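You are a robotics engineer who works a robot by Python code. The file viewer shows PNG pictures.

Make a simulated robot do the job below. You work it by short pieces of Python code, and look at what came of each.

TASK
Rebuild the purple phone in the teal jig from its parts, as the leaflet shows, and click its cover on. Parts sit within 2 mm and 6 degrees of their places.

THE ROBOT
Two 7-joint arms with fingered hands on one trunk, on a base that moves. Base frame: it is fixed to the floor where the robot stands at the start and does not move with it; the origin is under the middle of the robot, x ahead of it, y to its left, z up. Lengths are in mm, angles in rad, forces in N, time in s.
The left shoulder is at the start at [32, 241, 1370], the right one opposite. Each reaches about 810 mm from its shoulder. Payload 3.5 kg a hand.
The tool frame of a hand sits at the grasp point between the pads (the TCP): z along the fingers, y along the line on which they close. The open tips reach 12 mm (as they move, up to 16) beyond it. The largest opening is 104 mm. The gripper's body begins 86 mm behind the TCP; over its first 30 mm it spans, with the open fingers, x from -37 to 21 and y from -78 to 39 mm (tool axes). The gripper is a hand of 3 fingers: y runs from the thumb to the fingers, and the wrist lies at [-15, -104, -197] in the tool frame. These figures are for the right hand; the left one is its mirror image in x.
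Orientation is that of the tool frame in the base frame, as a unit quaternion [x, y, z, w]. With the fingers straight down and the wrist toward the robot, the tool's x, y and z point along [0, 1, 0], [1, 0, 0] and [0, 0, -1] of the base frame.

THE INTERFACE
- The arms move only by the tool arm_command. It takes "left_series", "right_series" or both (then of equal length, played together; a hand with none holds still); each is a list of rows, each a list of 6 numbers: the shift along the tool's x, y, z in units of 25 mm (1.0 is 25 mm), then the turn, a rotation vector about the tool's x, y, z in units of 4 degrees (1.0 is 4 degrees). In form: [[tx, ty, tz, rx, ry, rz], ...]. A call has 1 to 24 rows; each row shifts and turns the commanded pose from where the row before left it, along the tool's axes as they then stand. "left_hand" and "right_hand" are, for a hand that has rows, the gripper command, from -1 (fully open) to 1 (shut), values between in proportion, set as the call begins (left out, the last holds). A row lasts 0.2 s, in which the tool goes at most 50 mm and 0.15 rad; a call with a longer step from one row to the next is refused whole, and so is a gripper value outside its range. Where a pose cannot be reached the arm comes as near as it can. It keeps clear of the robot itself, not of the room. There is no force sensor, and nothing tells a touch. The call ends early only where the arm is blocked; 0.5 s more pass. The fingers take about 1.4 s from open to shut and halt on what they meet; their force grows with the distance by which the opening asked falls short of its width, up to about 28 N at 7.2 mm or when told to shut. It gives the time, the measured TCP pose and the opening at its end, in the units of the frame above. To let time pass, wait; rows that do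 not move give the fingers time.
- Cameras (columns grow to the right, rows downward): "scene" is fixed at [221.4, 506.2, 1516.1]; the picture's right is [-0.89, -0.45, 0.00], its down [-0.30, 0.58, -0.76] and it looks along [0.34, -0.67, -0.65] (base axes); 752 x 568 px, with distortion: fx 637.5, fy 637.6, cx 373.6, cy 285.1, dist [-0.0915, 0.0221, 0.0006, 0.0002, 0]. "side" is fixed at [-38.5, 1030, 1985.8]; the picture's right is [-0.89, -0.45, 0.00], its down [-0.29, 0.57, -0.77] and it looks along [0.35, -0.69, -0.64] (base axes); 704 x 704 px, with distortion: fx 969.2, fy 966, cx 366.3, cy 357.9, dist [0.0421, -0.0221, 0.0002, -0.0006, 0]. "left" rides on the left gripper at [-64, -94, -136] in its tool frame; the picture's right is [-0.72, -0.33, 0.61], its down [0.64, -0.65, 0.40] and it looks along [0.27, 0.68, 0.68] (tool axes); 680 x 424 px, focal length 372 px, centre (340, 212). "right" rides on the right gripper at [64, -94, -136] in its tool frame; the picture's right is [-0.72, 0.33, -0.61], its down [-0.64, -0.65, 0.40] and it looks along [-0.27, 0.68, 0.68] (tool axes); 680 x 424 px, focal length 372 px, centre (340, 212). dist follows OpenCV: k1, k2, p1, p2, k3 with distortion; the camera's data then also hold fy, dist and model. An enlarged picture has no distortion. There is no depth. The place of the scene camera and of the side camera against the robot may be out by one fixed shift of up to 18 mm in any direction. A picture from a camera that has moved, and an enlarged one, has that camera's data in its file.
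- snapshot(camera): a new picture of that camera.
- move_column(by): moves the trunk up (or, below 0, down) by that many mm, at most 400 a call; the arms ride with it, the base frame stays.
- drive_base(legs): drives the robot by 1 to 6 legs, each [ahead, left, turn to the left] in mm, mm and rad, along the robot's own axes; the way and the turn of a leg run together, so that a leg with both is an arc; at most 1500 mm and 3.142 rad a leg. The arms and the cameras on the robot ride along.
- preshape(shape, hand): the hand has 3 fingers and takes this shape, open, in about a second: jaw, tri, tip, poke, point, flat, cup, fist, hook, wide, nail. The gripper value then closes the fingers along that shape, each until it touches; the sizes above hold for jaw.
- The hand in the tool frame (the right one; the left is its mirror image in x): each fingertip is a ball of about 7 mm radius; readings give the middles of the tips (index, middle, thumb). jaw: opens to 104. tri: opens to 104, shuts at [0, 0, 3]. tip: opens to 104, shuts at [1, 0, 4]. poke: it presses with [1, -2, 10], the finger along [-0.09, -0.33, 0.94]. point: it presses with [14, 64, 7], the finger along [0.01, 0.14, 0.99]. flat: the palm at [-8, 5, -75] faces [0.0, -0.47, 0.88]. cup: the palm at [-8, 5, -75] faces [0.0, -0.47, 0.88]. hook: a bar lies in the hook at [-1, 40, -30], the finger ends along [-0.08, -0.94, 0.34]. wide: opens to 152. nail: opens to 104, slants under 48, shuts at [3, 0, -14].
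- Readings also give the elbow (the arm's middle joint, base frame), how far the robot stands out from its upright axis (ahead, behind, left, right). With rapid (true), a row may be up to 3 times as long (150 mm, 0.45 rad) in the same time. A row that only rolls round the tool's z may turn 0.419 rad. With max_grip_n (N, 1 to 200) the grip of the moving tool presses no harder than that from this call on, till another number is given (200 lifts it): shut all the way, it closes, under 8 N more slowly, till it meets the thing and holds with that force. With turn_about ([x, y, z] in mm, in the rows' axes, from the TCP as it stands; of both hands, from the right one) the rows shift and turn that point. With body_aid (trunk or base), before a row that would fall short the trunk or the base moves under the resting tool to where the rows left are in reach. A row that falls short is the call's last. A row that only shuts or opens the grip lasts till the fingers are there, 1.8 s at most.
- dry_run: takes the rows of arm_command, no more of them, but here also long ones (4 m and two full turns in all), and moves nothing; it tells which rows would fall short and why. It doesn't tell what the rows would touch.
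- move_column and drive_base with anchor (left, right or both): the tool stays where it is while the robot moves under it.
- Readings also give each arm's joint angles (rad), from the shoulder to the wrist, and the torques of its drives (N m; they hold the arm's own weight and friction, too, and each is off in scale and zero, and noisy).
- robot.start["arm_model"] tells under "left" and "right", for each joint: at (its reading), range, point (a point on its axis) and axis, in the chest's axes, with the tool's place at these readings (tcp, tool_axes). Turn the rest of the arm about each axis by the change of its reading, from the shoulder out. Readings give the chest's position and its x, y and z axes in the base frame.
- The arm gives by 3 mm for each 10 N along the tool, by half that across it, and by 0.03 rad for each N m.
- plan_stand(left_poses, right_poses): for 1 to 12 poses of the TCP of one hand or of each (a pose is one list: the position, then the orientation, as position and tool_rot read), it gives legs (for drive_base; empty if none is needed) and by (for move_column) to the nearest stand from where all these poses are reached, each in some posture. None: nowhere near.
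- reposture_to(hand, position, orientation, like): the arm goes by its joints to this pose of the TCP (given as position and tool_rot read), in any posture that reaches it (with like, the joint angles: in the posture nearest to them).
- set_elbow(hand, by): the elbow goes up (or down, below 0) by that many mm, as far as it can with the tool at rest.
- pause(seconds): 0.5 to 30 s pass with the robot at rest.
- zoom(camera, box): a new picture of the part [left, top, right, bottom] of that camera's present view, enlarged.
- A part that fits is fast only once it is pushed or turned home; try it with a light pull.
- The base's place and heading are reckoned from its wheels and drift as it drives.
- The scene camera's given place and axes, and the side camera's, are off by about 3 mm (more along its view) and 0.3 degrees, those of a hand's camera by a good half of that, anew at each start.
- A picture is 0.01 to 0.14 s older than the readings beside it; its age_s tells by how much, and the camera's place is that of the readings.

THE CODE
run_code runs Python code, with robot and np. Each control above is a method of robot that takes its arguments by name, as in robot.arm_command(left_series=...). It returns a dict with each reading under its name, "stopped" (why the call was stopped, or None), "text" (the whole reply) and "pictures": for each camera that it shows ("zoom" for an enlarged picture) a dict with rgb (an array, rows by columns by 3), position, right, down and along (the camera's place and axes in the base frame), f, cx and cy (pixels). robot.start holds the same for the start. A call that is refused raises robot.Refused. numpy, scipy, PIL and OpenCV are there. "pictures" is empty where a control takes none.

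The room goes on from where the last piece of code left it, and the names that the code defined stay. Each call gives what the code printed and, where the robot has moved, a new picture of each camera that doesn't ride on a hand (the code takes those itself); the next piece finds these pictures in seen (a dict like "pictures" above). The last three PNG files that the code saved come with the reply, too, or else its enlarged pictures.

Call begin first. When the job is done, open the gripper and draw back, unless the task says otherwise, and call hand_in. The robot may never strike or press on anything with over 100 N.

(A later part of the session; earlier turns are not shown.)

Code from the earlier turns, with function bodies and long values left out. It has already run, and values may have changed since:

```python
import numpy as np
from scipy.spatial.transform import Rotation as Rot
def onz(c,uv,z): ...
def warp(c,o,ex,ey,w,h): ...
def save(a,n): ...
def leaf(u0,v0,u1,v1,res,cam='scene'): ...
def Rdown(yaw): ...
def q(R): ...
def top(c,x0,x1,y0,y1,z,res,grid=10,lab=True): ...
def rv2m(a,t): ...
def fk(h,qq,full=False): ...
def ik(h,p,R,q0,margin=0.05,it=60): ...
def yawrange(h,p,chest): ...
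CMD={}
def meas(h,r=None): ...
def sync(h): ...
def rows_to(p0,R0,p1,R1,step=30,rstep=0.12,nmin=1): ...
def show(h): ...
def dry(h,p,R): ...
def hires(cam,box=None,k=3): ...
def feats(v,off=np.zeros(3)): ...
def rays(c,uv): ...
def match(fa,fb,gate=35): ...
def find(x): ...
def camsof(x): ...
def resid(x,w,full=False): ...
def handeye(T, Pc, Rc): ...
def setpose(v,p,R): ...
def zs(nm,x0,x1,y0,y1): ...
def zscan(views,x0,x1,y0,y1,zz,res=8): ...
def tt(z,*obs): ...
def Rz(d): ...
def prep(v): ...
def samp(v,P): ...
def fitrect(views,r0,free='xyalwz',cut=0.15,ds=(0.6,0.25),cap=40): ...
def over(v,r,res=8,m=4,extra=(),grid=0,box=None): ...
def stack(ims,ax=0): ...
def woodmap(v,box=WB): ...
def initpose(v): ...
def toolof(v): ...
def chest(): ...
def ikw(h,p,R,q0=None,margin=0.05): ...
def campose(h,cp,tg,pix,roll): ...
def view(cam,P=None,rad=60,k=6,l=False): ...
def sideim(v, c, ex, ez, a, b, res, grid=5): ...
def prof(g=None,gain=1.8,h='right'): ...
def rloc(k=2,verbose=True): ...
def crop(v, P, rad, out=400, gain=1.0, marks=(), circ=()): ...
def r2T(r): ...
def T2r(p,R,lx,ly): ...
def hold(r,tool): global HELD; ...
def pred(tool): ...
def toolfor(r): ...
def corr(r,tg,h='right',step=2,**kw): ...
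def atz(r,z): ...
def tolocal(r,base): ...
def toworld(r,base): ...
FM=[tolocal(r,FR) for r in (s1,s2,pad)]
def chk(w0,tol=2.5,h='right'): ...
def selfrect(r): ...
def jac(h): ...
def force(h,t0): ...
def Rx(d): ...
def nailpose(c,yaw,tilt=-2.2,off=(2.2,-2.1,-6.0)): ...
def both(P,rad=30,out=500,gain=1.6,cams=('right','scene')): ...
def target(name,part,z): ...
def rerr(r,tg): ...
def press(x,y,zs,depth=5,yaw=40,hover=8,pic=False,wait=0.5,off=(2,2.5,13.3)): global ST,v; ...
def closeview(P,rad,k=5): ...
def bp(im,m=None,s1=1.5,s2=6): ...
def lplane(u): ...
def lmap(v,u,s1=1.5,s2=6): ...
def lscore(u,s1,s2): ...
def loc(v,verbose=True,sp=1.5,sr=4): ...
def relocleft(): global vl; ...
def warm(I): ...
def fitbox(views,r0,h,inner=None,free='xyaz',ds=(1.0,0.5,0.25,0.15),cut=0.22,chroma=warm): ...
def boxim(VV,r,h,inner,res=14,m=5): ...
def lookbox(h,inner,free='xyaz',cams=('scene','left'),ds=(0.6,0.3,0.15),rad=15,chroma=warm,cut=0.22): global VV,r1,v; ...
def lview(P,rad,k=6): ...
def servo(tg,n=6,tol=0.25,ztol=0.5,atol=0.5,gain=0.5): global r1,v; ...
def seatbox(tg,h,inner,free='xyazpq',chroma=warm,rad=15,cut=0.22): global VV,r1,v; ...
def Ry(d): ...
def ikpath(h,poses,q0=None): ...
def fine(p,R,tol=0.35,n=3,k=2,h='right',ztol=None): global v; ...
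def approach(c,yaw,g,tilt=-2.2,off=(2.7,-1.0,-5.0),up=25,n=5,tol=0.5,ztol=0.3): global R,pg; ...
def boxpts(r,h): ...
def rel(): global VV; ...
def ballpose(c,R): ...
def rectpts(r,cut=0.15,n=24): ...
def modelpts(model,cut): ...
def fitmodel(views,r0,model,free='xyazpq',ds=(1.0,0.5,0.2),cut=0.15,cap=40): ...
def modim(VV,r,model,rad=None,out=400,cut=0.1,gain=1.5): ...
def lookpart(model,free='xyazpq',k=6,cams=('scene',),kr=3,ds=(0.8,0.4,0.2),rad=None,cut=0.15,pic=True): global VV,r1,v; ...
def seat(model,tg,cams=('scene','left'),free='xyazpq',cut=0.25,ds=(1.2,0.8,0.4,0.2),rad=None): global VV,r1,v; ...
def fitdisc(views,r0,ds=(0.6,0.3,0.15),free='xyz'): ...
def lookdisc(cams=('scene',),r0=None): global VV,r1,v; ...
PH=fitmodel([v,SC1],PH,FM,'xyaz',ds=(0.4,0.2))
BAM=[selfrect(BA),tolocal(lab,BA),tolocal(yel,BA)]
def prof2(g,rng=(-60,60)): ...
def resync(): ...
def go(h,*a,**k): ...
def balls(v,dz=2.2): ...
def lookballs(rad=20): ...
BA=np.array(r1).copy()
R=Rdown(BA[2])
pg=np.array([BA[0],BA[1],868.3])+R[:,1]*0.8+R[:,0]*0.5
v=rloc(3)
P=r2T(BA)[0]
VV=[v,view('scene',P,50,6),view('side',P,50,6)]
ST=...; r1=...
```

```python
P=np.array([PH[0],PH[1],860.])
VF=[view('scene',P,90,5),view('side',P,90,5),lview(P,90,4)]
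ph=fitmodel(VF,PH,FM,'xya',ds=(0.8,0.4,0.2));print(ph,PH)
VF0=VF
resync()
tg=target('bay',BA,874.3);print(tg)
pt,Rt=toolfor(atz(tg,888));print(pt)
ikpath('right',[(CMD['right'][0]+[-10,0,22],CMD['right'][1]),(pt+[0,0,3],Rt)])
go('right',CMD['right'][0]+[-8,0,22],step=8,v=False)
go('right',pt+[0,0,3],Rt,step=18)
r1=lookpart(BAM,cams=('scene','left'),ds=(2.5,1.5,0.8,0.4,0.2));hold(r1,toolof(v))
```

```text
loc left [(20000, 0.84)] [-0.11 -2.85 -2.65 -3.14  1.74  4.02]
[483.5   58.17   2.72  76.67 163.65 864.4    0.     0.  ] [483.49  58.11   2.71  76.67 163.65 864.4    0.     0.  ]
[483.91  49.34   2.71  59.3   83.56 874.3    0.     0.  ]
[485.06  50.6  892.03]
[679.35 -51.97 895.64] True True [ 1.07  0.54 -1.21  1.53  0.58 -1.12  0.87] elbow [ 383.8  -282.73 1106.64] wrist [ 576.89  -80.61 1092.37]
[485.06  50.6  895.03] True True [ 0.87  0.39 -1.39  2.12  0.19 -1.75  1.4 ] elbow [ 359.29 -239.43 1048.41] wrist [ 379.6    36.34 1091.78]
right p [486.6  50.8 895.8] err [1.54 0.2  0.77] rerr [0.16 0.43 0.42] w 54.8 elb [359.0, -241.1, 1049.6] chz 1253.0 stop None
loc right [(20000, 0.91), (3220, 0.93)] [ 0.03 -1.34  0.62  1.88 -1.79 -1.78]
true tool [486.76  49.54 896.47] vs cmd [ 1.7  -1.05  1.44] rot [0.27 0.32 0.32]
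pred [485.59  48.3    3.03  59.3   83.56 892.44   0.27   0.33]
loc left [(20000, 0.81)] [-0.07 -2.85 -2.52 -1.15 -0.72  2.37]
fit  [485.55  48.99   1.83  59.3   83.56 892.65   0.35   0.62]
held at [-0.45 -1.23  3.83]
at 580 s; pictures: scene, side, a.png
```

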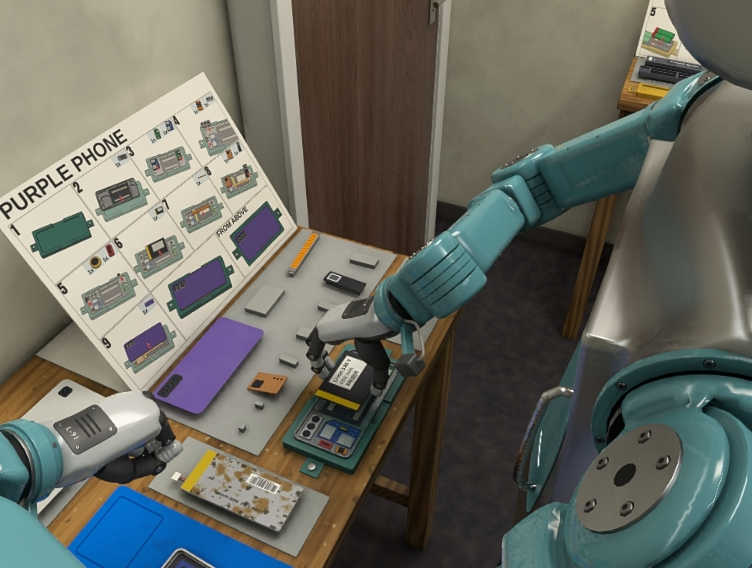

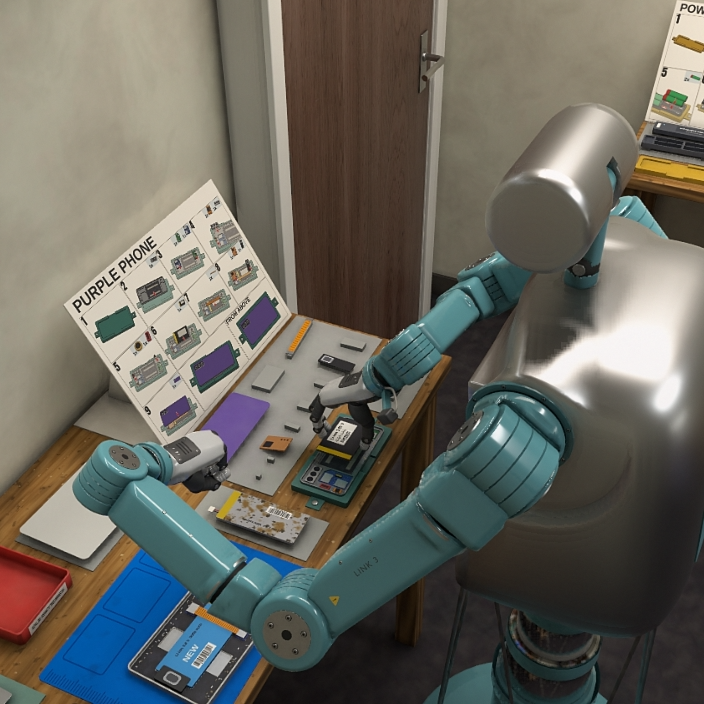

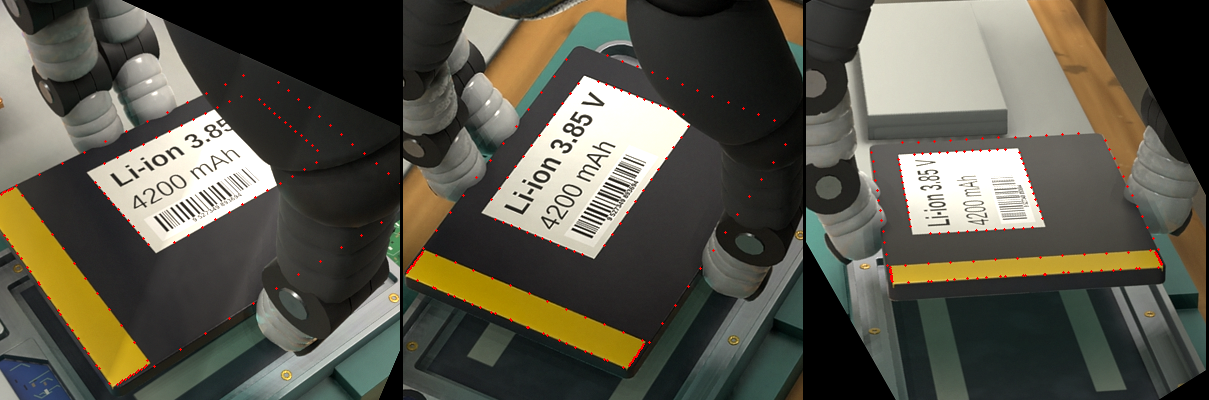

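```python
PH[:3]=(np.array(PH[:3])+ph[:3])/2
tg=target('bay',BA,874.6)
corr(r1,atz(tg,877.5),step=5,v=False)
for i in range(4):
    r1=lookpart(BAM,cams=('scene','left'),ds=(1.5,0.8,0.4,0.2),pic=False);hold(r1,toolof(v))
    e,a=rerr(r1,tg);print(i,e,a)
    if np.abs(e[:2]).max()<0.3 and abs(e[2])<0.6 and abs(a[2])<0.35: break
    if i==3: break
    e=np.sign(e)*np.maximum(np.abs(e)*0.5,np.abs(e)-0.4);a=np.sign(a)*np.maximum(np.abs(a)*0.5,np.abs(a)-0.3)
    p,R_=r2T(r1);pc,Rc=CMD['right'];dR=Rot.from_rotvec(a,degrees=True).as_matrix()
    go('right',p+e+dR@(pc-p),dR@Rc,step=2,v=False)
save(modim(VV,r1,BAM),'a.png');show('right')
```

```text
corr [ -1.64   0.38 -15.15] [-0.35 -0.62  0.88]
loc right [(19503, 0.9), (2071, 0.96)] [-0.82 -0.78  0.47  1.97 -0.53 -0.05]
true tool [484.44  49.88 880.9 ] vs cmd [ 1.08 -1.1   1.03] rot [0.31 0.37 0.03]
pred [483.28  49.3    2.42  59.3   83.56 877.07   0.04   0.04]
loc left [(20000, 0.82)] [-0.06 -2.9  -2.53 -1.22 -0.92  2.36]
fit  [483.15  49.37   2.4   59.3   83.56 877.17   0.09   0.1 ]
held at [-0.38 -1.36  3.72]
0 [ 0.76  0.01 -2.57] [-0.09 -0.1   0.32]
loc right [(19545, 0.91), (1857, 0.93)] [-0.78 -0.97  0.88  3.96 -1.43  0.23]
true tool [483.83  49.77 879.07] vs cmd [ 0.09 -1.22  1.38] rot [ 0.46  0.37 -0.12]
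pred [482.54  49.27   2.41  59.3   83.56 875.34   0.2    0.05]
loc left [(20000, 0.82)] [-0.09 -2.89 -2.6  -1.43 -1.07  2.41]
fit  [482.4   49.27   2.39  59.3   83.56 875.62   0.07   0.18]
held at [-0.37 -1.49  3.44]
1 [ 1.51  0.1  -1.02] [-0.07 -0.18  0.33]
loc right [(20000, 0.91), (2135, 0.96)] [ 0.72 -0.62  0.92  1.45  2.14 -0.15]
true tool [484.93  50.36 879.21] vs cmd [ 0.09 -0.69  2.14] rot [0.69 0.03 0.19]
pred [483.54  49.85   2.86  59.3   83.56 875.75   0.26  -0.25]
loc left [(20000, 0.81)] [ 0.07 -2.83 -2.52 -1.24 -0.57  2.33]
fit  [483.78  49.81   2.9   59.3   83.56 875.44   0.31  -0.34]
held at [-0.42 -1.26  3.75]
2 [ 0.13 -0.44 -0.84] [-0.31  0.34 -0.18]
loc right [(18816, 0.9), (1946, 0.98)] [-0.48 -0.96 -0.32  1.33 -0.73  0.56]
true tool [485.25  50.17 878.07] vs cmd [ 0.34 -0.66  1.45] rot [0.18 0.01 0.31]
pred [484.09  49.58   2.93  59.3   83.56 874.31  -0.35  -0.19]
loc left [(20000, 0.81)] [-0.02 -2.94 -2.46 -1.16 -0.96  2.34]
fit  [483.92  49.58   2.95  59.3   83.56 874.5   -0.24  -0.19]
held at [-0.42 -1.42  3.56]
3 [-0.01 -0.21  0.1 ] [ 0.24  0.19 -0.24]
right p [485.6  50.9 878.4] err [0.69 0.07 1.77] rerr [0.11 0.05 0.28] w 54.8 elb [354.2, -241.8, 1043.6] chz 1253.1 stop None
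at 582 s; pictures: scene, side, a.png
```

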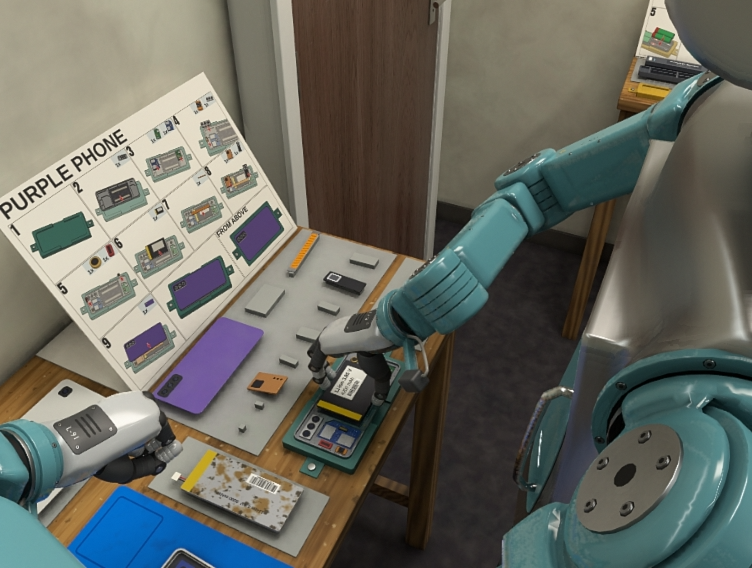

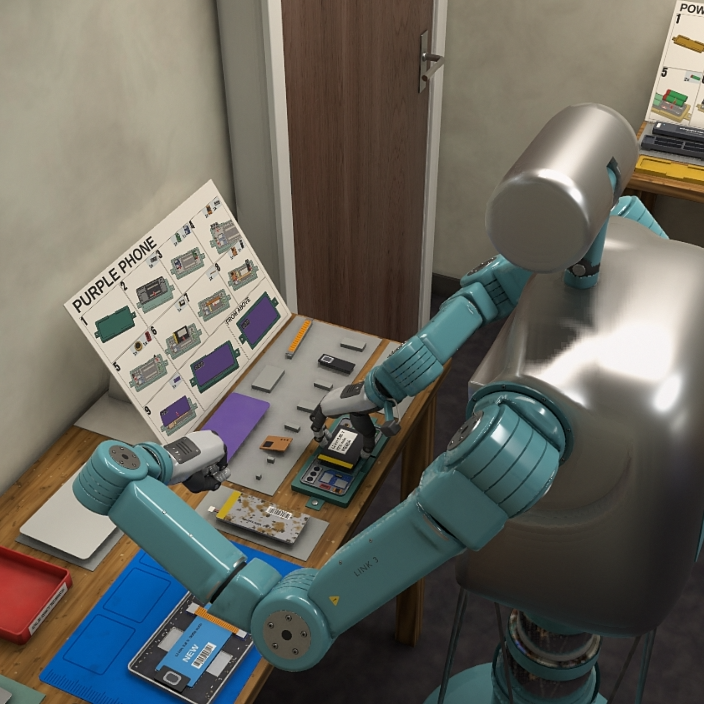

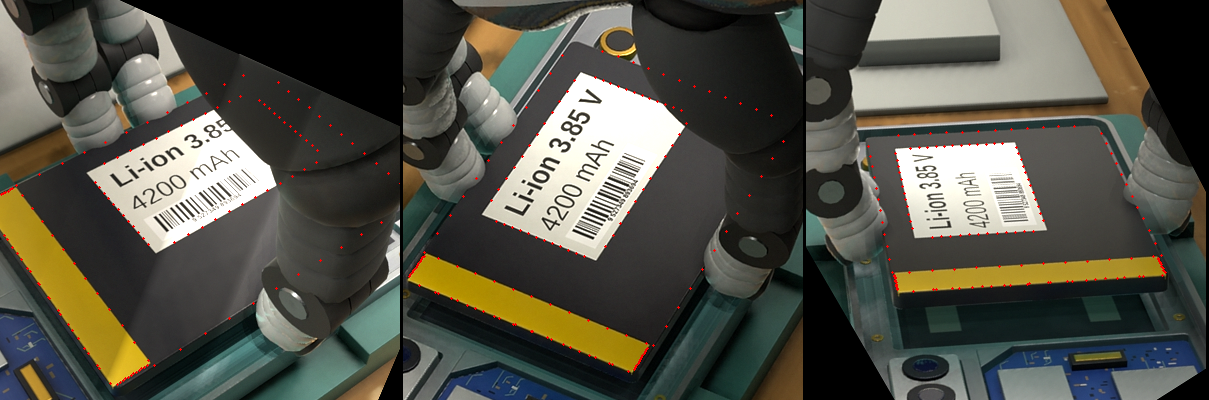

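```python
go('right',g=-0.28,nmin=3)
tgs=target('bay',BA,862.4)
seat(BAM,tgs,ds=(2.5,1.5,0.8,0.4,0.2),cut=0.15)
```

```text
right p [485.7  50.9 878.4] err [0.79 0.07 1.77] rerr [0.11 0.05 0.28] w 66.9 elb [354.2, -241.8, 1043.6] chz 1253.0 stop None
loc left [(20000, 0.8)] [-0.09 -2.86 -2.54 -1.36 -0.86  2.53]
seat [484.2   49.12   2.8   59.3   83.56 862.48   0.02  -0.01] 
  tg [483.91  49.37   2.72  59.3   83.56 862.4    0.     0.  ]
at 584 s; pictures: scene, side, a.png
```

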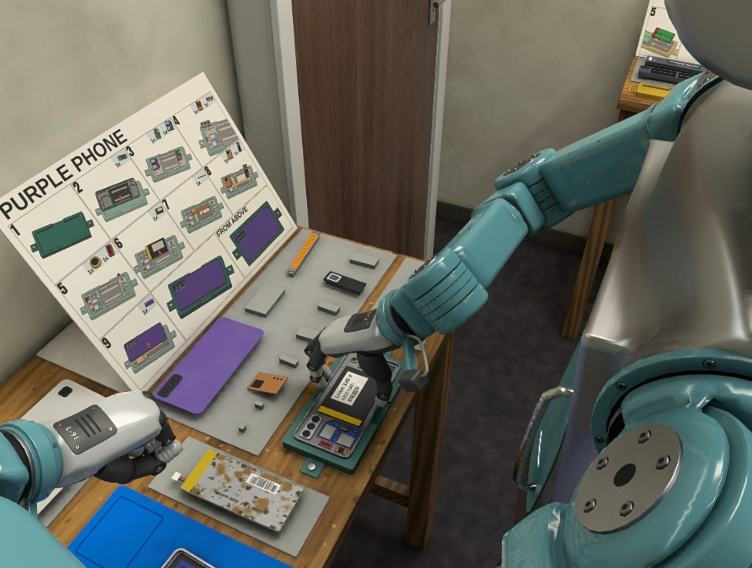

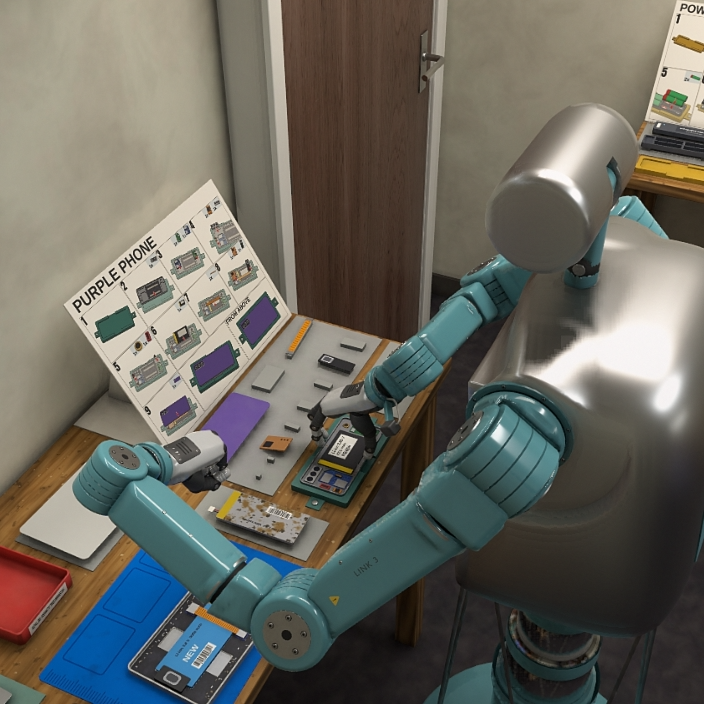

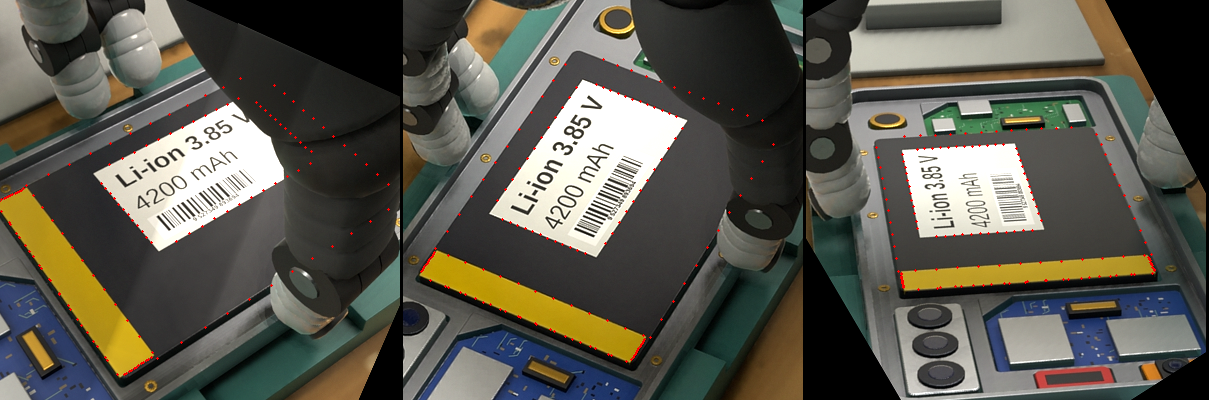

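```python
BAs=np.array(r1).copy()
go('right',CMD['right'][0]+[0,0,35],step=10,v=False)
ST=robot.preshape(shape='poke',hand='right')
press(BAs[0],BAs[1],862.5,depth=5,yaw=40)
go('right',CMD['right'][0]+[0,0,30],step=15,v=False)
ims=[leaf(112,115,221,210,6),leaf(217,115,326,210,6),leaf(323,115,432,210,6),leaf(8,205,117,300,6)]
save(stack([stack(ims[:2],1),stack(ims[2:],1)],0),'a.png')
```

```text
press at 484.2040802210863 49.11659300356619 tool-contact [1.79 2.17 0.14] F [1.5  0.84 8.16] [3.0, 0.7, 2.6]
at 595 s; pictures: scene, side, a.png
```

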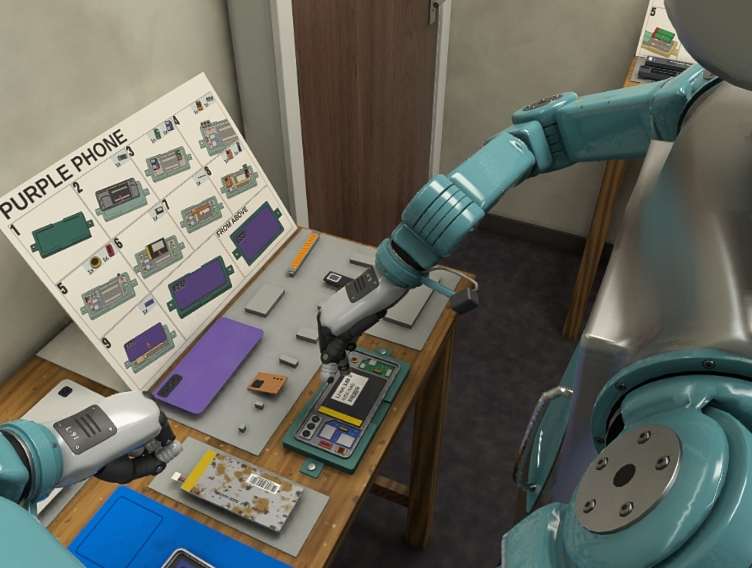

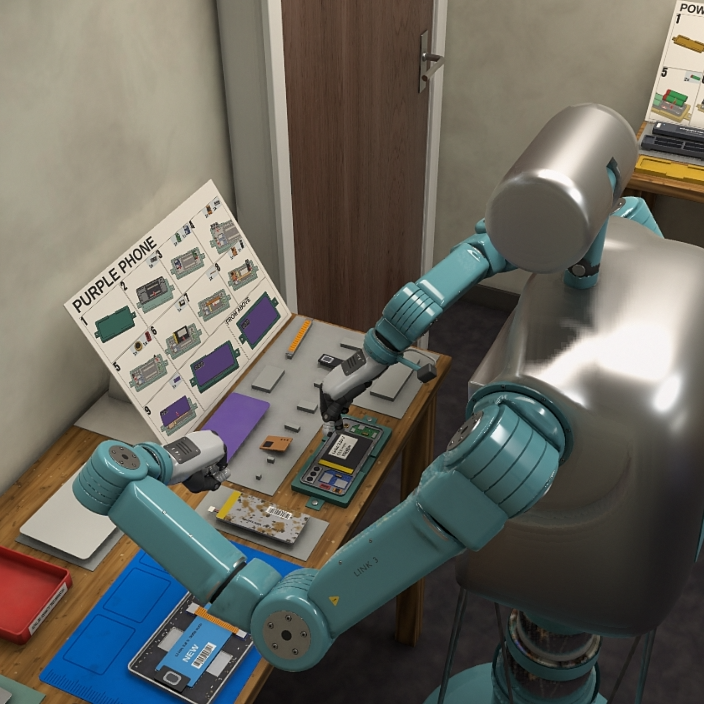

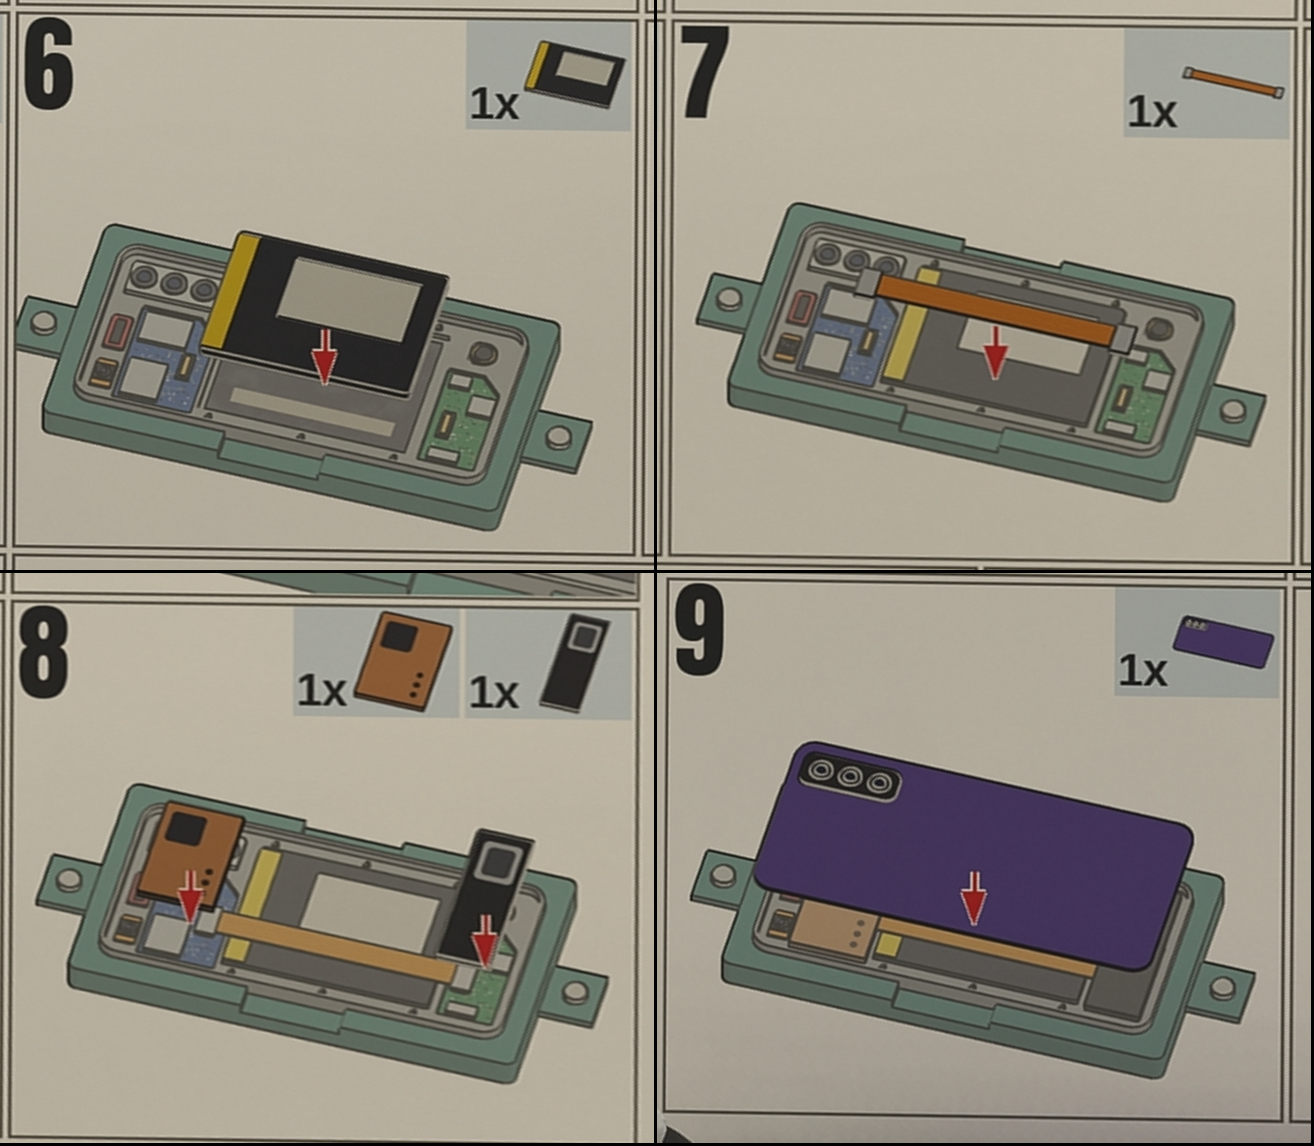

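```python
go('right',[520,20,935],Rdown(9),step=25,v=False)
ST=robot.preshape(shape='nail',hand='right')
ikpath('right',[([670,-185,915],Rdown(9))])
go('right',[670,-185,915],Rdown(9),step=30,g=0.55)
v=rloc(3);resync()
P=np.array([701.5,-181,862])
vc1=closeview(P,70,5);vs=view('scene',P,70,6);vd=view('side',P,70,6)
save(stack([top(w_,680,725,-245,-118,862,10) for w_ in (vc1,vs)],0),'a.png')
save(v['rgb'],'b.png')
```

```text
[ 670. -185.  915.] True True [ 1.09  0.89 -1.2   1.6   0.84 -0.94  0.65] elbow [ 335.17 -366.3  1144.6 ] wrist [ 569.21 -216.23 1112.2 ]
right p [ 671.4 -183.7  915.2] err [1.4 1.3 0.2] rerr [0.24 0.1  0.08] w 23.6 elb [336.0, -363.6, 1139.9] chz 1250.9 stop None
loc right [(6000, 0.99)] [-0.63  0.84  0.49  0.05  2.48  0.77]
true tool [ 670.47 -182.77  915.43] vs cmd [0.47 2.23 0.43] rot [0.24 0.24 0.13]
at 600 s; pictures: scene, side, a.png, b.png
```

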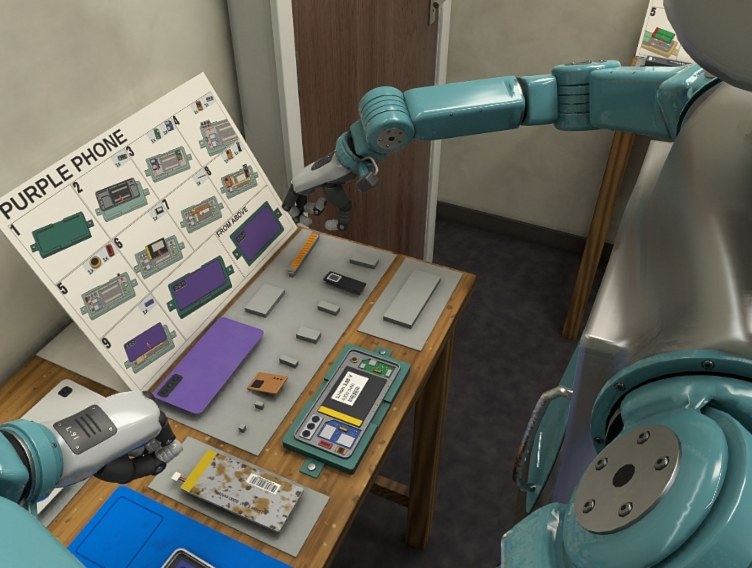

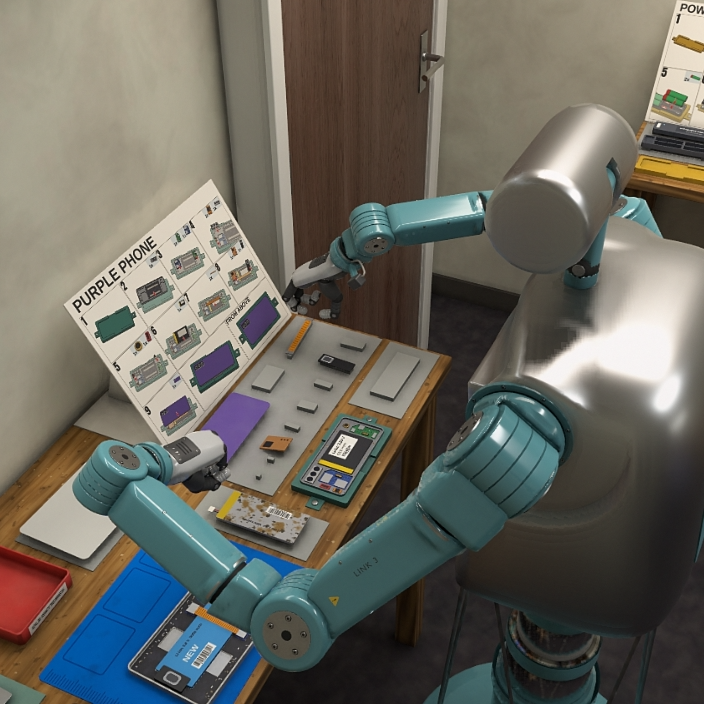

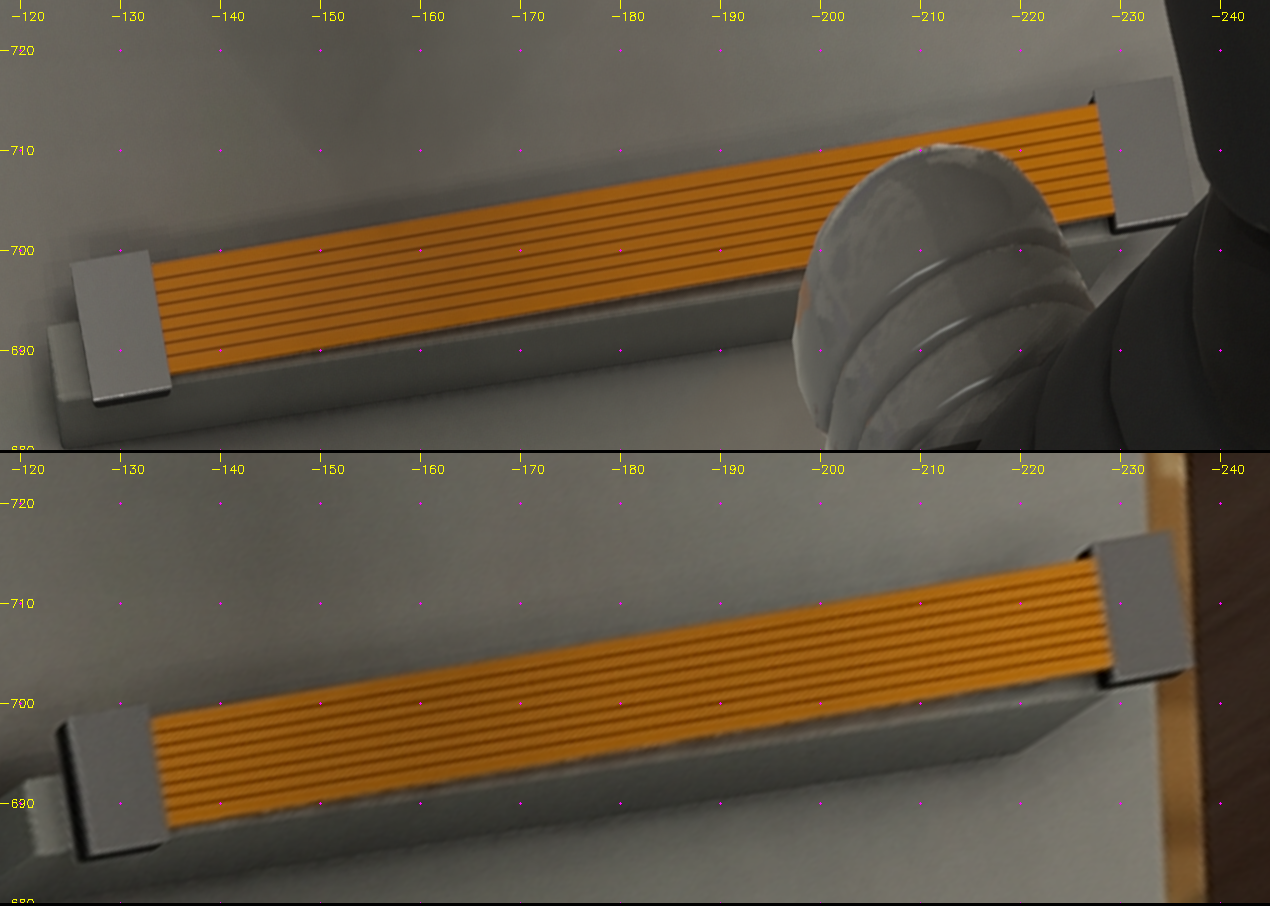

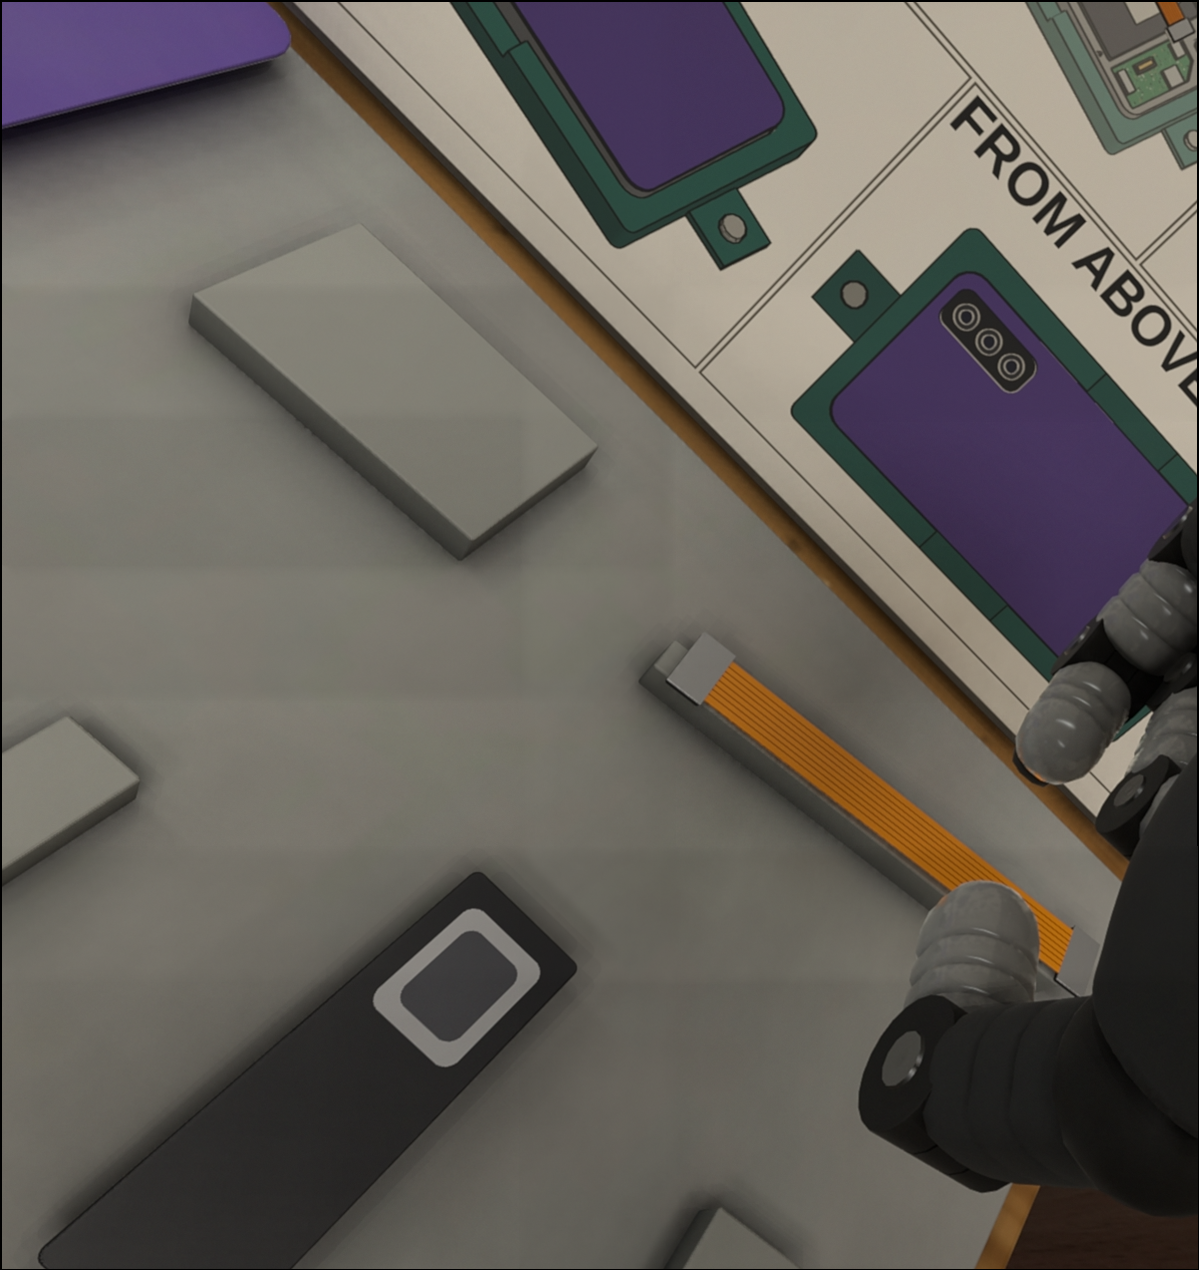

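```python
VV=[vc1,vs,vd]
pA=fitrect(VV,[692.4,-130,9.3,14,8,862,0,0],'xyalwz',ds=(0.6,0.3,0.15));print(pA)
pB=fitrect(VV,[709.6,-232.2,9.3,14,8,862,0,0],'xyalwz',ds=(0.6,0.3,0.15));print(pB)
rb=fitrect(VV,[701,-181.1,9.4,11,95.4,862,0,0],'xyalwz',ds=(0.6,0.3,0.15));print(rb)
save(stack([stack([crop(w_,[692.4,-130,861],14,450,1.6) for w_ in VV],1),stack([crop(w_,[709.6,-232.2,861],14,450,1.6) for w_ in VV],1)],0),'a.png')
```

```text
[ 692.73 -130.08    9.74   14.06    8.    861.59    0.      0.  ]
[ 710.19 -233.1     9.83   14.12    9.02  861.68    0.      0.  ]
[ 701.2  -181.29    9.59   11.05   95.93  861.89    0.      0.  ]
at 600 s; pictures: a.png
```

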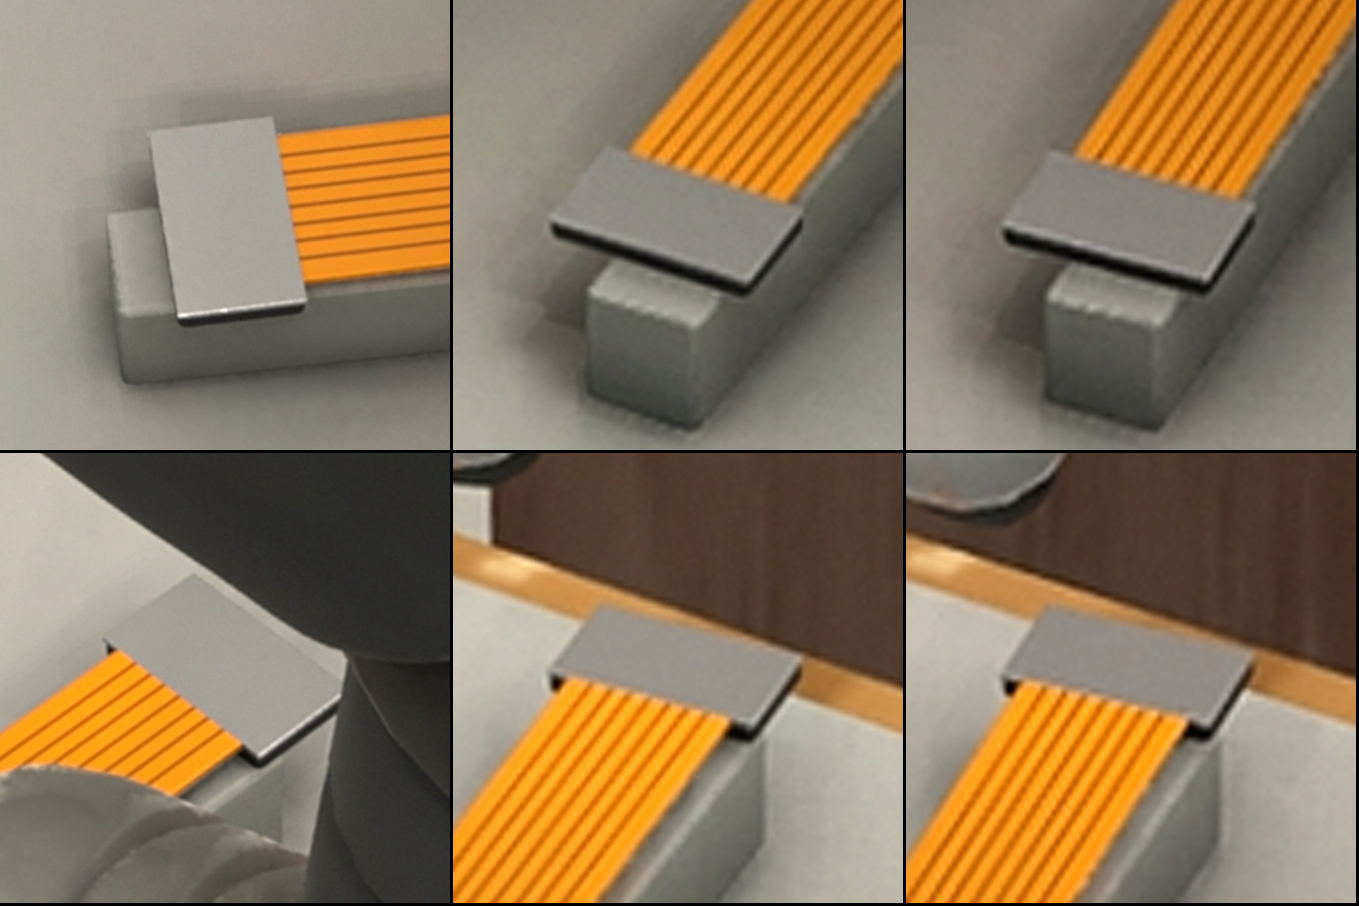

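```python
CB=np.array([701.2,-181.3,9.62,11.05,95.9,861.87,0,0])
CBM=[np.array([0,0,0,11.05,95.9,0,0,0]),np.array([0,51.95,0,14,8,0,0,0]),np.array([0,-51.95,0,14,8,0,0,0])]
CB=fitmodel(VV,CB,CBM,'xyazpq',ds=(0.5,0.25,0.12));print(CB)
approach([CB[0],CB[1],860.8],CB[2],0.68,up=25,n=6,tol=0.5,ztol=0.25)
P=np.array([CB[0],CB[1],861.5])
both(P,18,600,cams=('right','scene'))
```

```text
[ 701.33 -181.31    9.56   11.05   95.9   861.74   -0.05   -0.51]
fine err [ 0.26  0.54 -0.72] [ 0.2  -0.06  0.  ]
fine err [ 0.26  0.47 -0.86] [ 0.21 -0.06  0.03]
fine err [ 0.58  1.63 -1.25] [0.21 0.07 0.07]
fine err [ 0.27 -0.31 -0.74] [ 0.28 -0.07  0.13]
fine err [ 0.37 -0.45 -0.82] [ 0.29 -0.06  0.13]
fine err [ 0.23 -0.4   0.21] [0.26 0.01 0.1 ]
right p [ 702.4 -183.6  856. ] err [-1.36 -0.94  0.46] rerr [-0.1  -0.   -0.07] w 15.3 elb [350.2, -335.1, 1114.1] chz 1253.5 stop None
[[3.3, 15.1, -12.7], [-8.9, -4.5, -47.1], [2.2, -16.0, -15.1]]
at 605 s; pictures: scene, side, a.png
```

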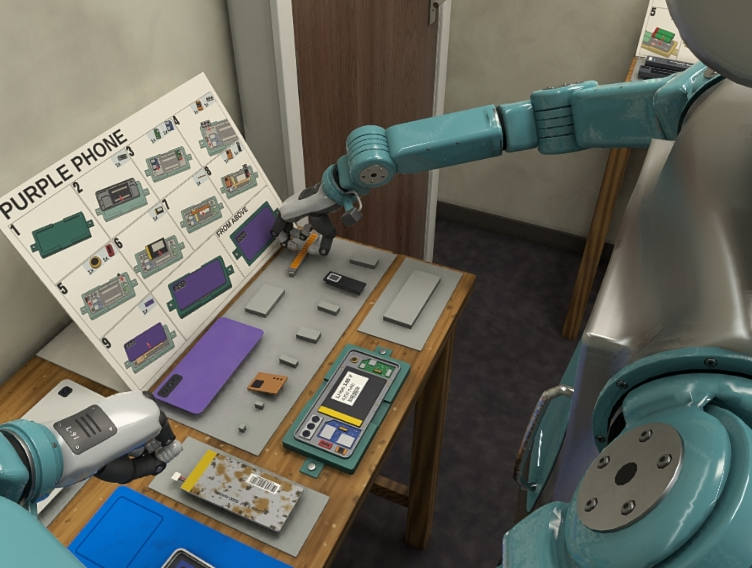

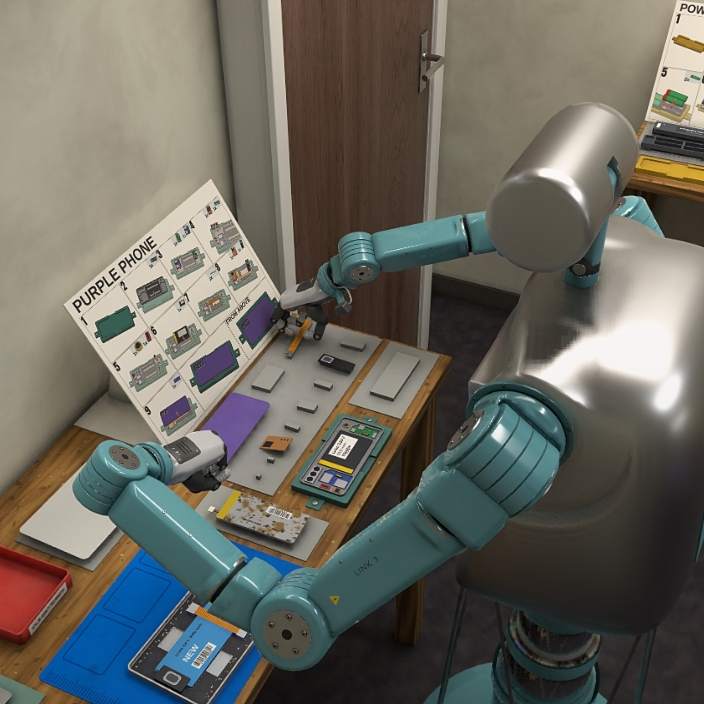

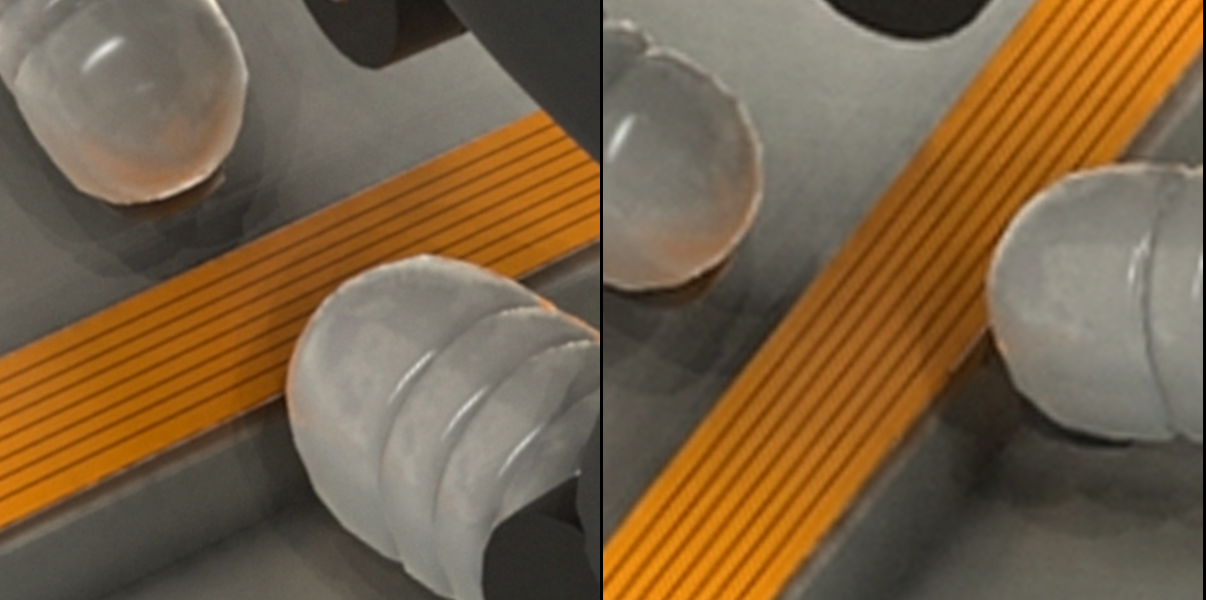

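```python
go('right',g=1.0,nmin=5,max_grip_n=4)
print(ST['right_fingertips'])
v=rloc(3)
P=r2T(CB)[0]
VV=[closeview(P,62,5),view('scene',P,62,6),view('side',P,62,6)]
r1=fitmodel(VV,CB,CBM,'xyazpq',ds=(1.5,0.8,0.4,0.2));print(r1,CB)
hold(r1,toolof(v))
save(stack([modim(VV,r1,CBM),stack([crop(w_,P,16,400,1.6) for w_ in VV],1)],0),'a.png')
```

```text
right p [ 702.3 -183.4  856.3] err [-1.46 -0.74  0.76] rerr [-0.1  -0.   -0.07] w 3.4 elb [350.4, -333.4, 1114.6] chz 1253.5 stop None
[[4.1, 6.2, -14.4], [-8.4, -3.1, -55.5], [2.6, -11.6, -14.6]]
loc right [(6000, 1.0)] [ 0.5   0.33 -0.7  -1.73 -0.39  0.78]
true tool [ 702.89 -183.21  855.73] vs cmd [-0.88 -0.55  0.18] rot [-0.2  -0.03 -0.03]
[ 699.03 -181.54    9.94   11.05   95.9   861.89    0.47   -2.82] [ 701.33 -181.31    9.56   11.05   95.9   861.74   -0.05   -0.51]
held at [ 2.26 -3.29 -6.31]
at 607 s; pictures: scene, side, a.png
```

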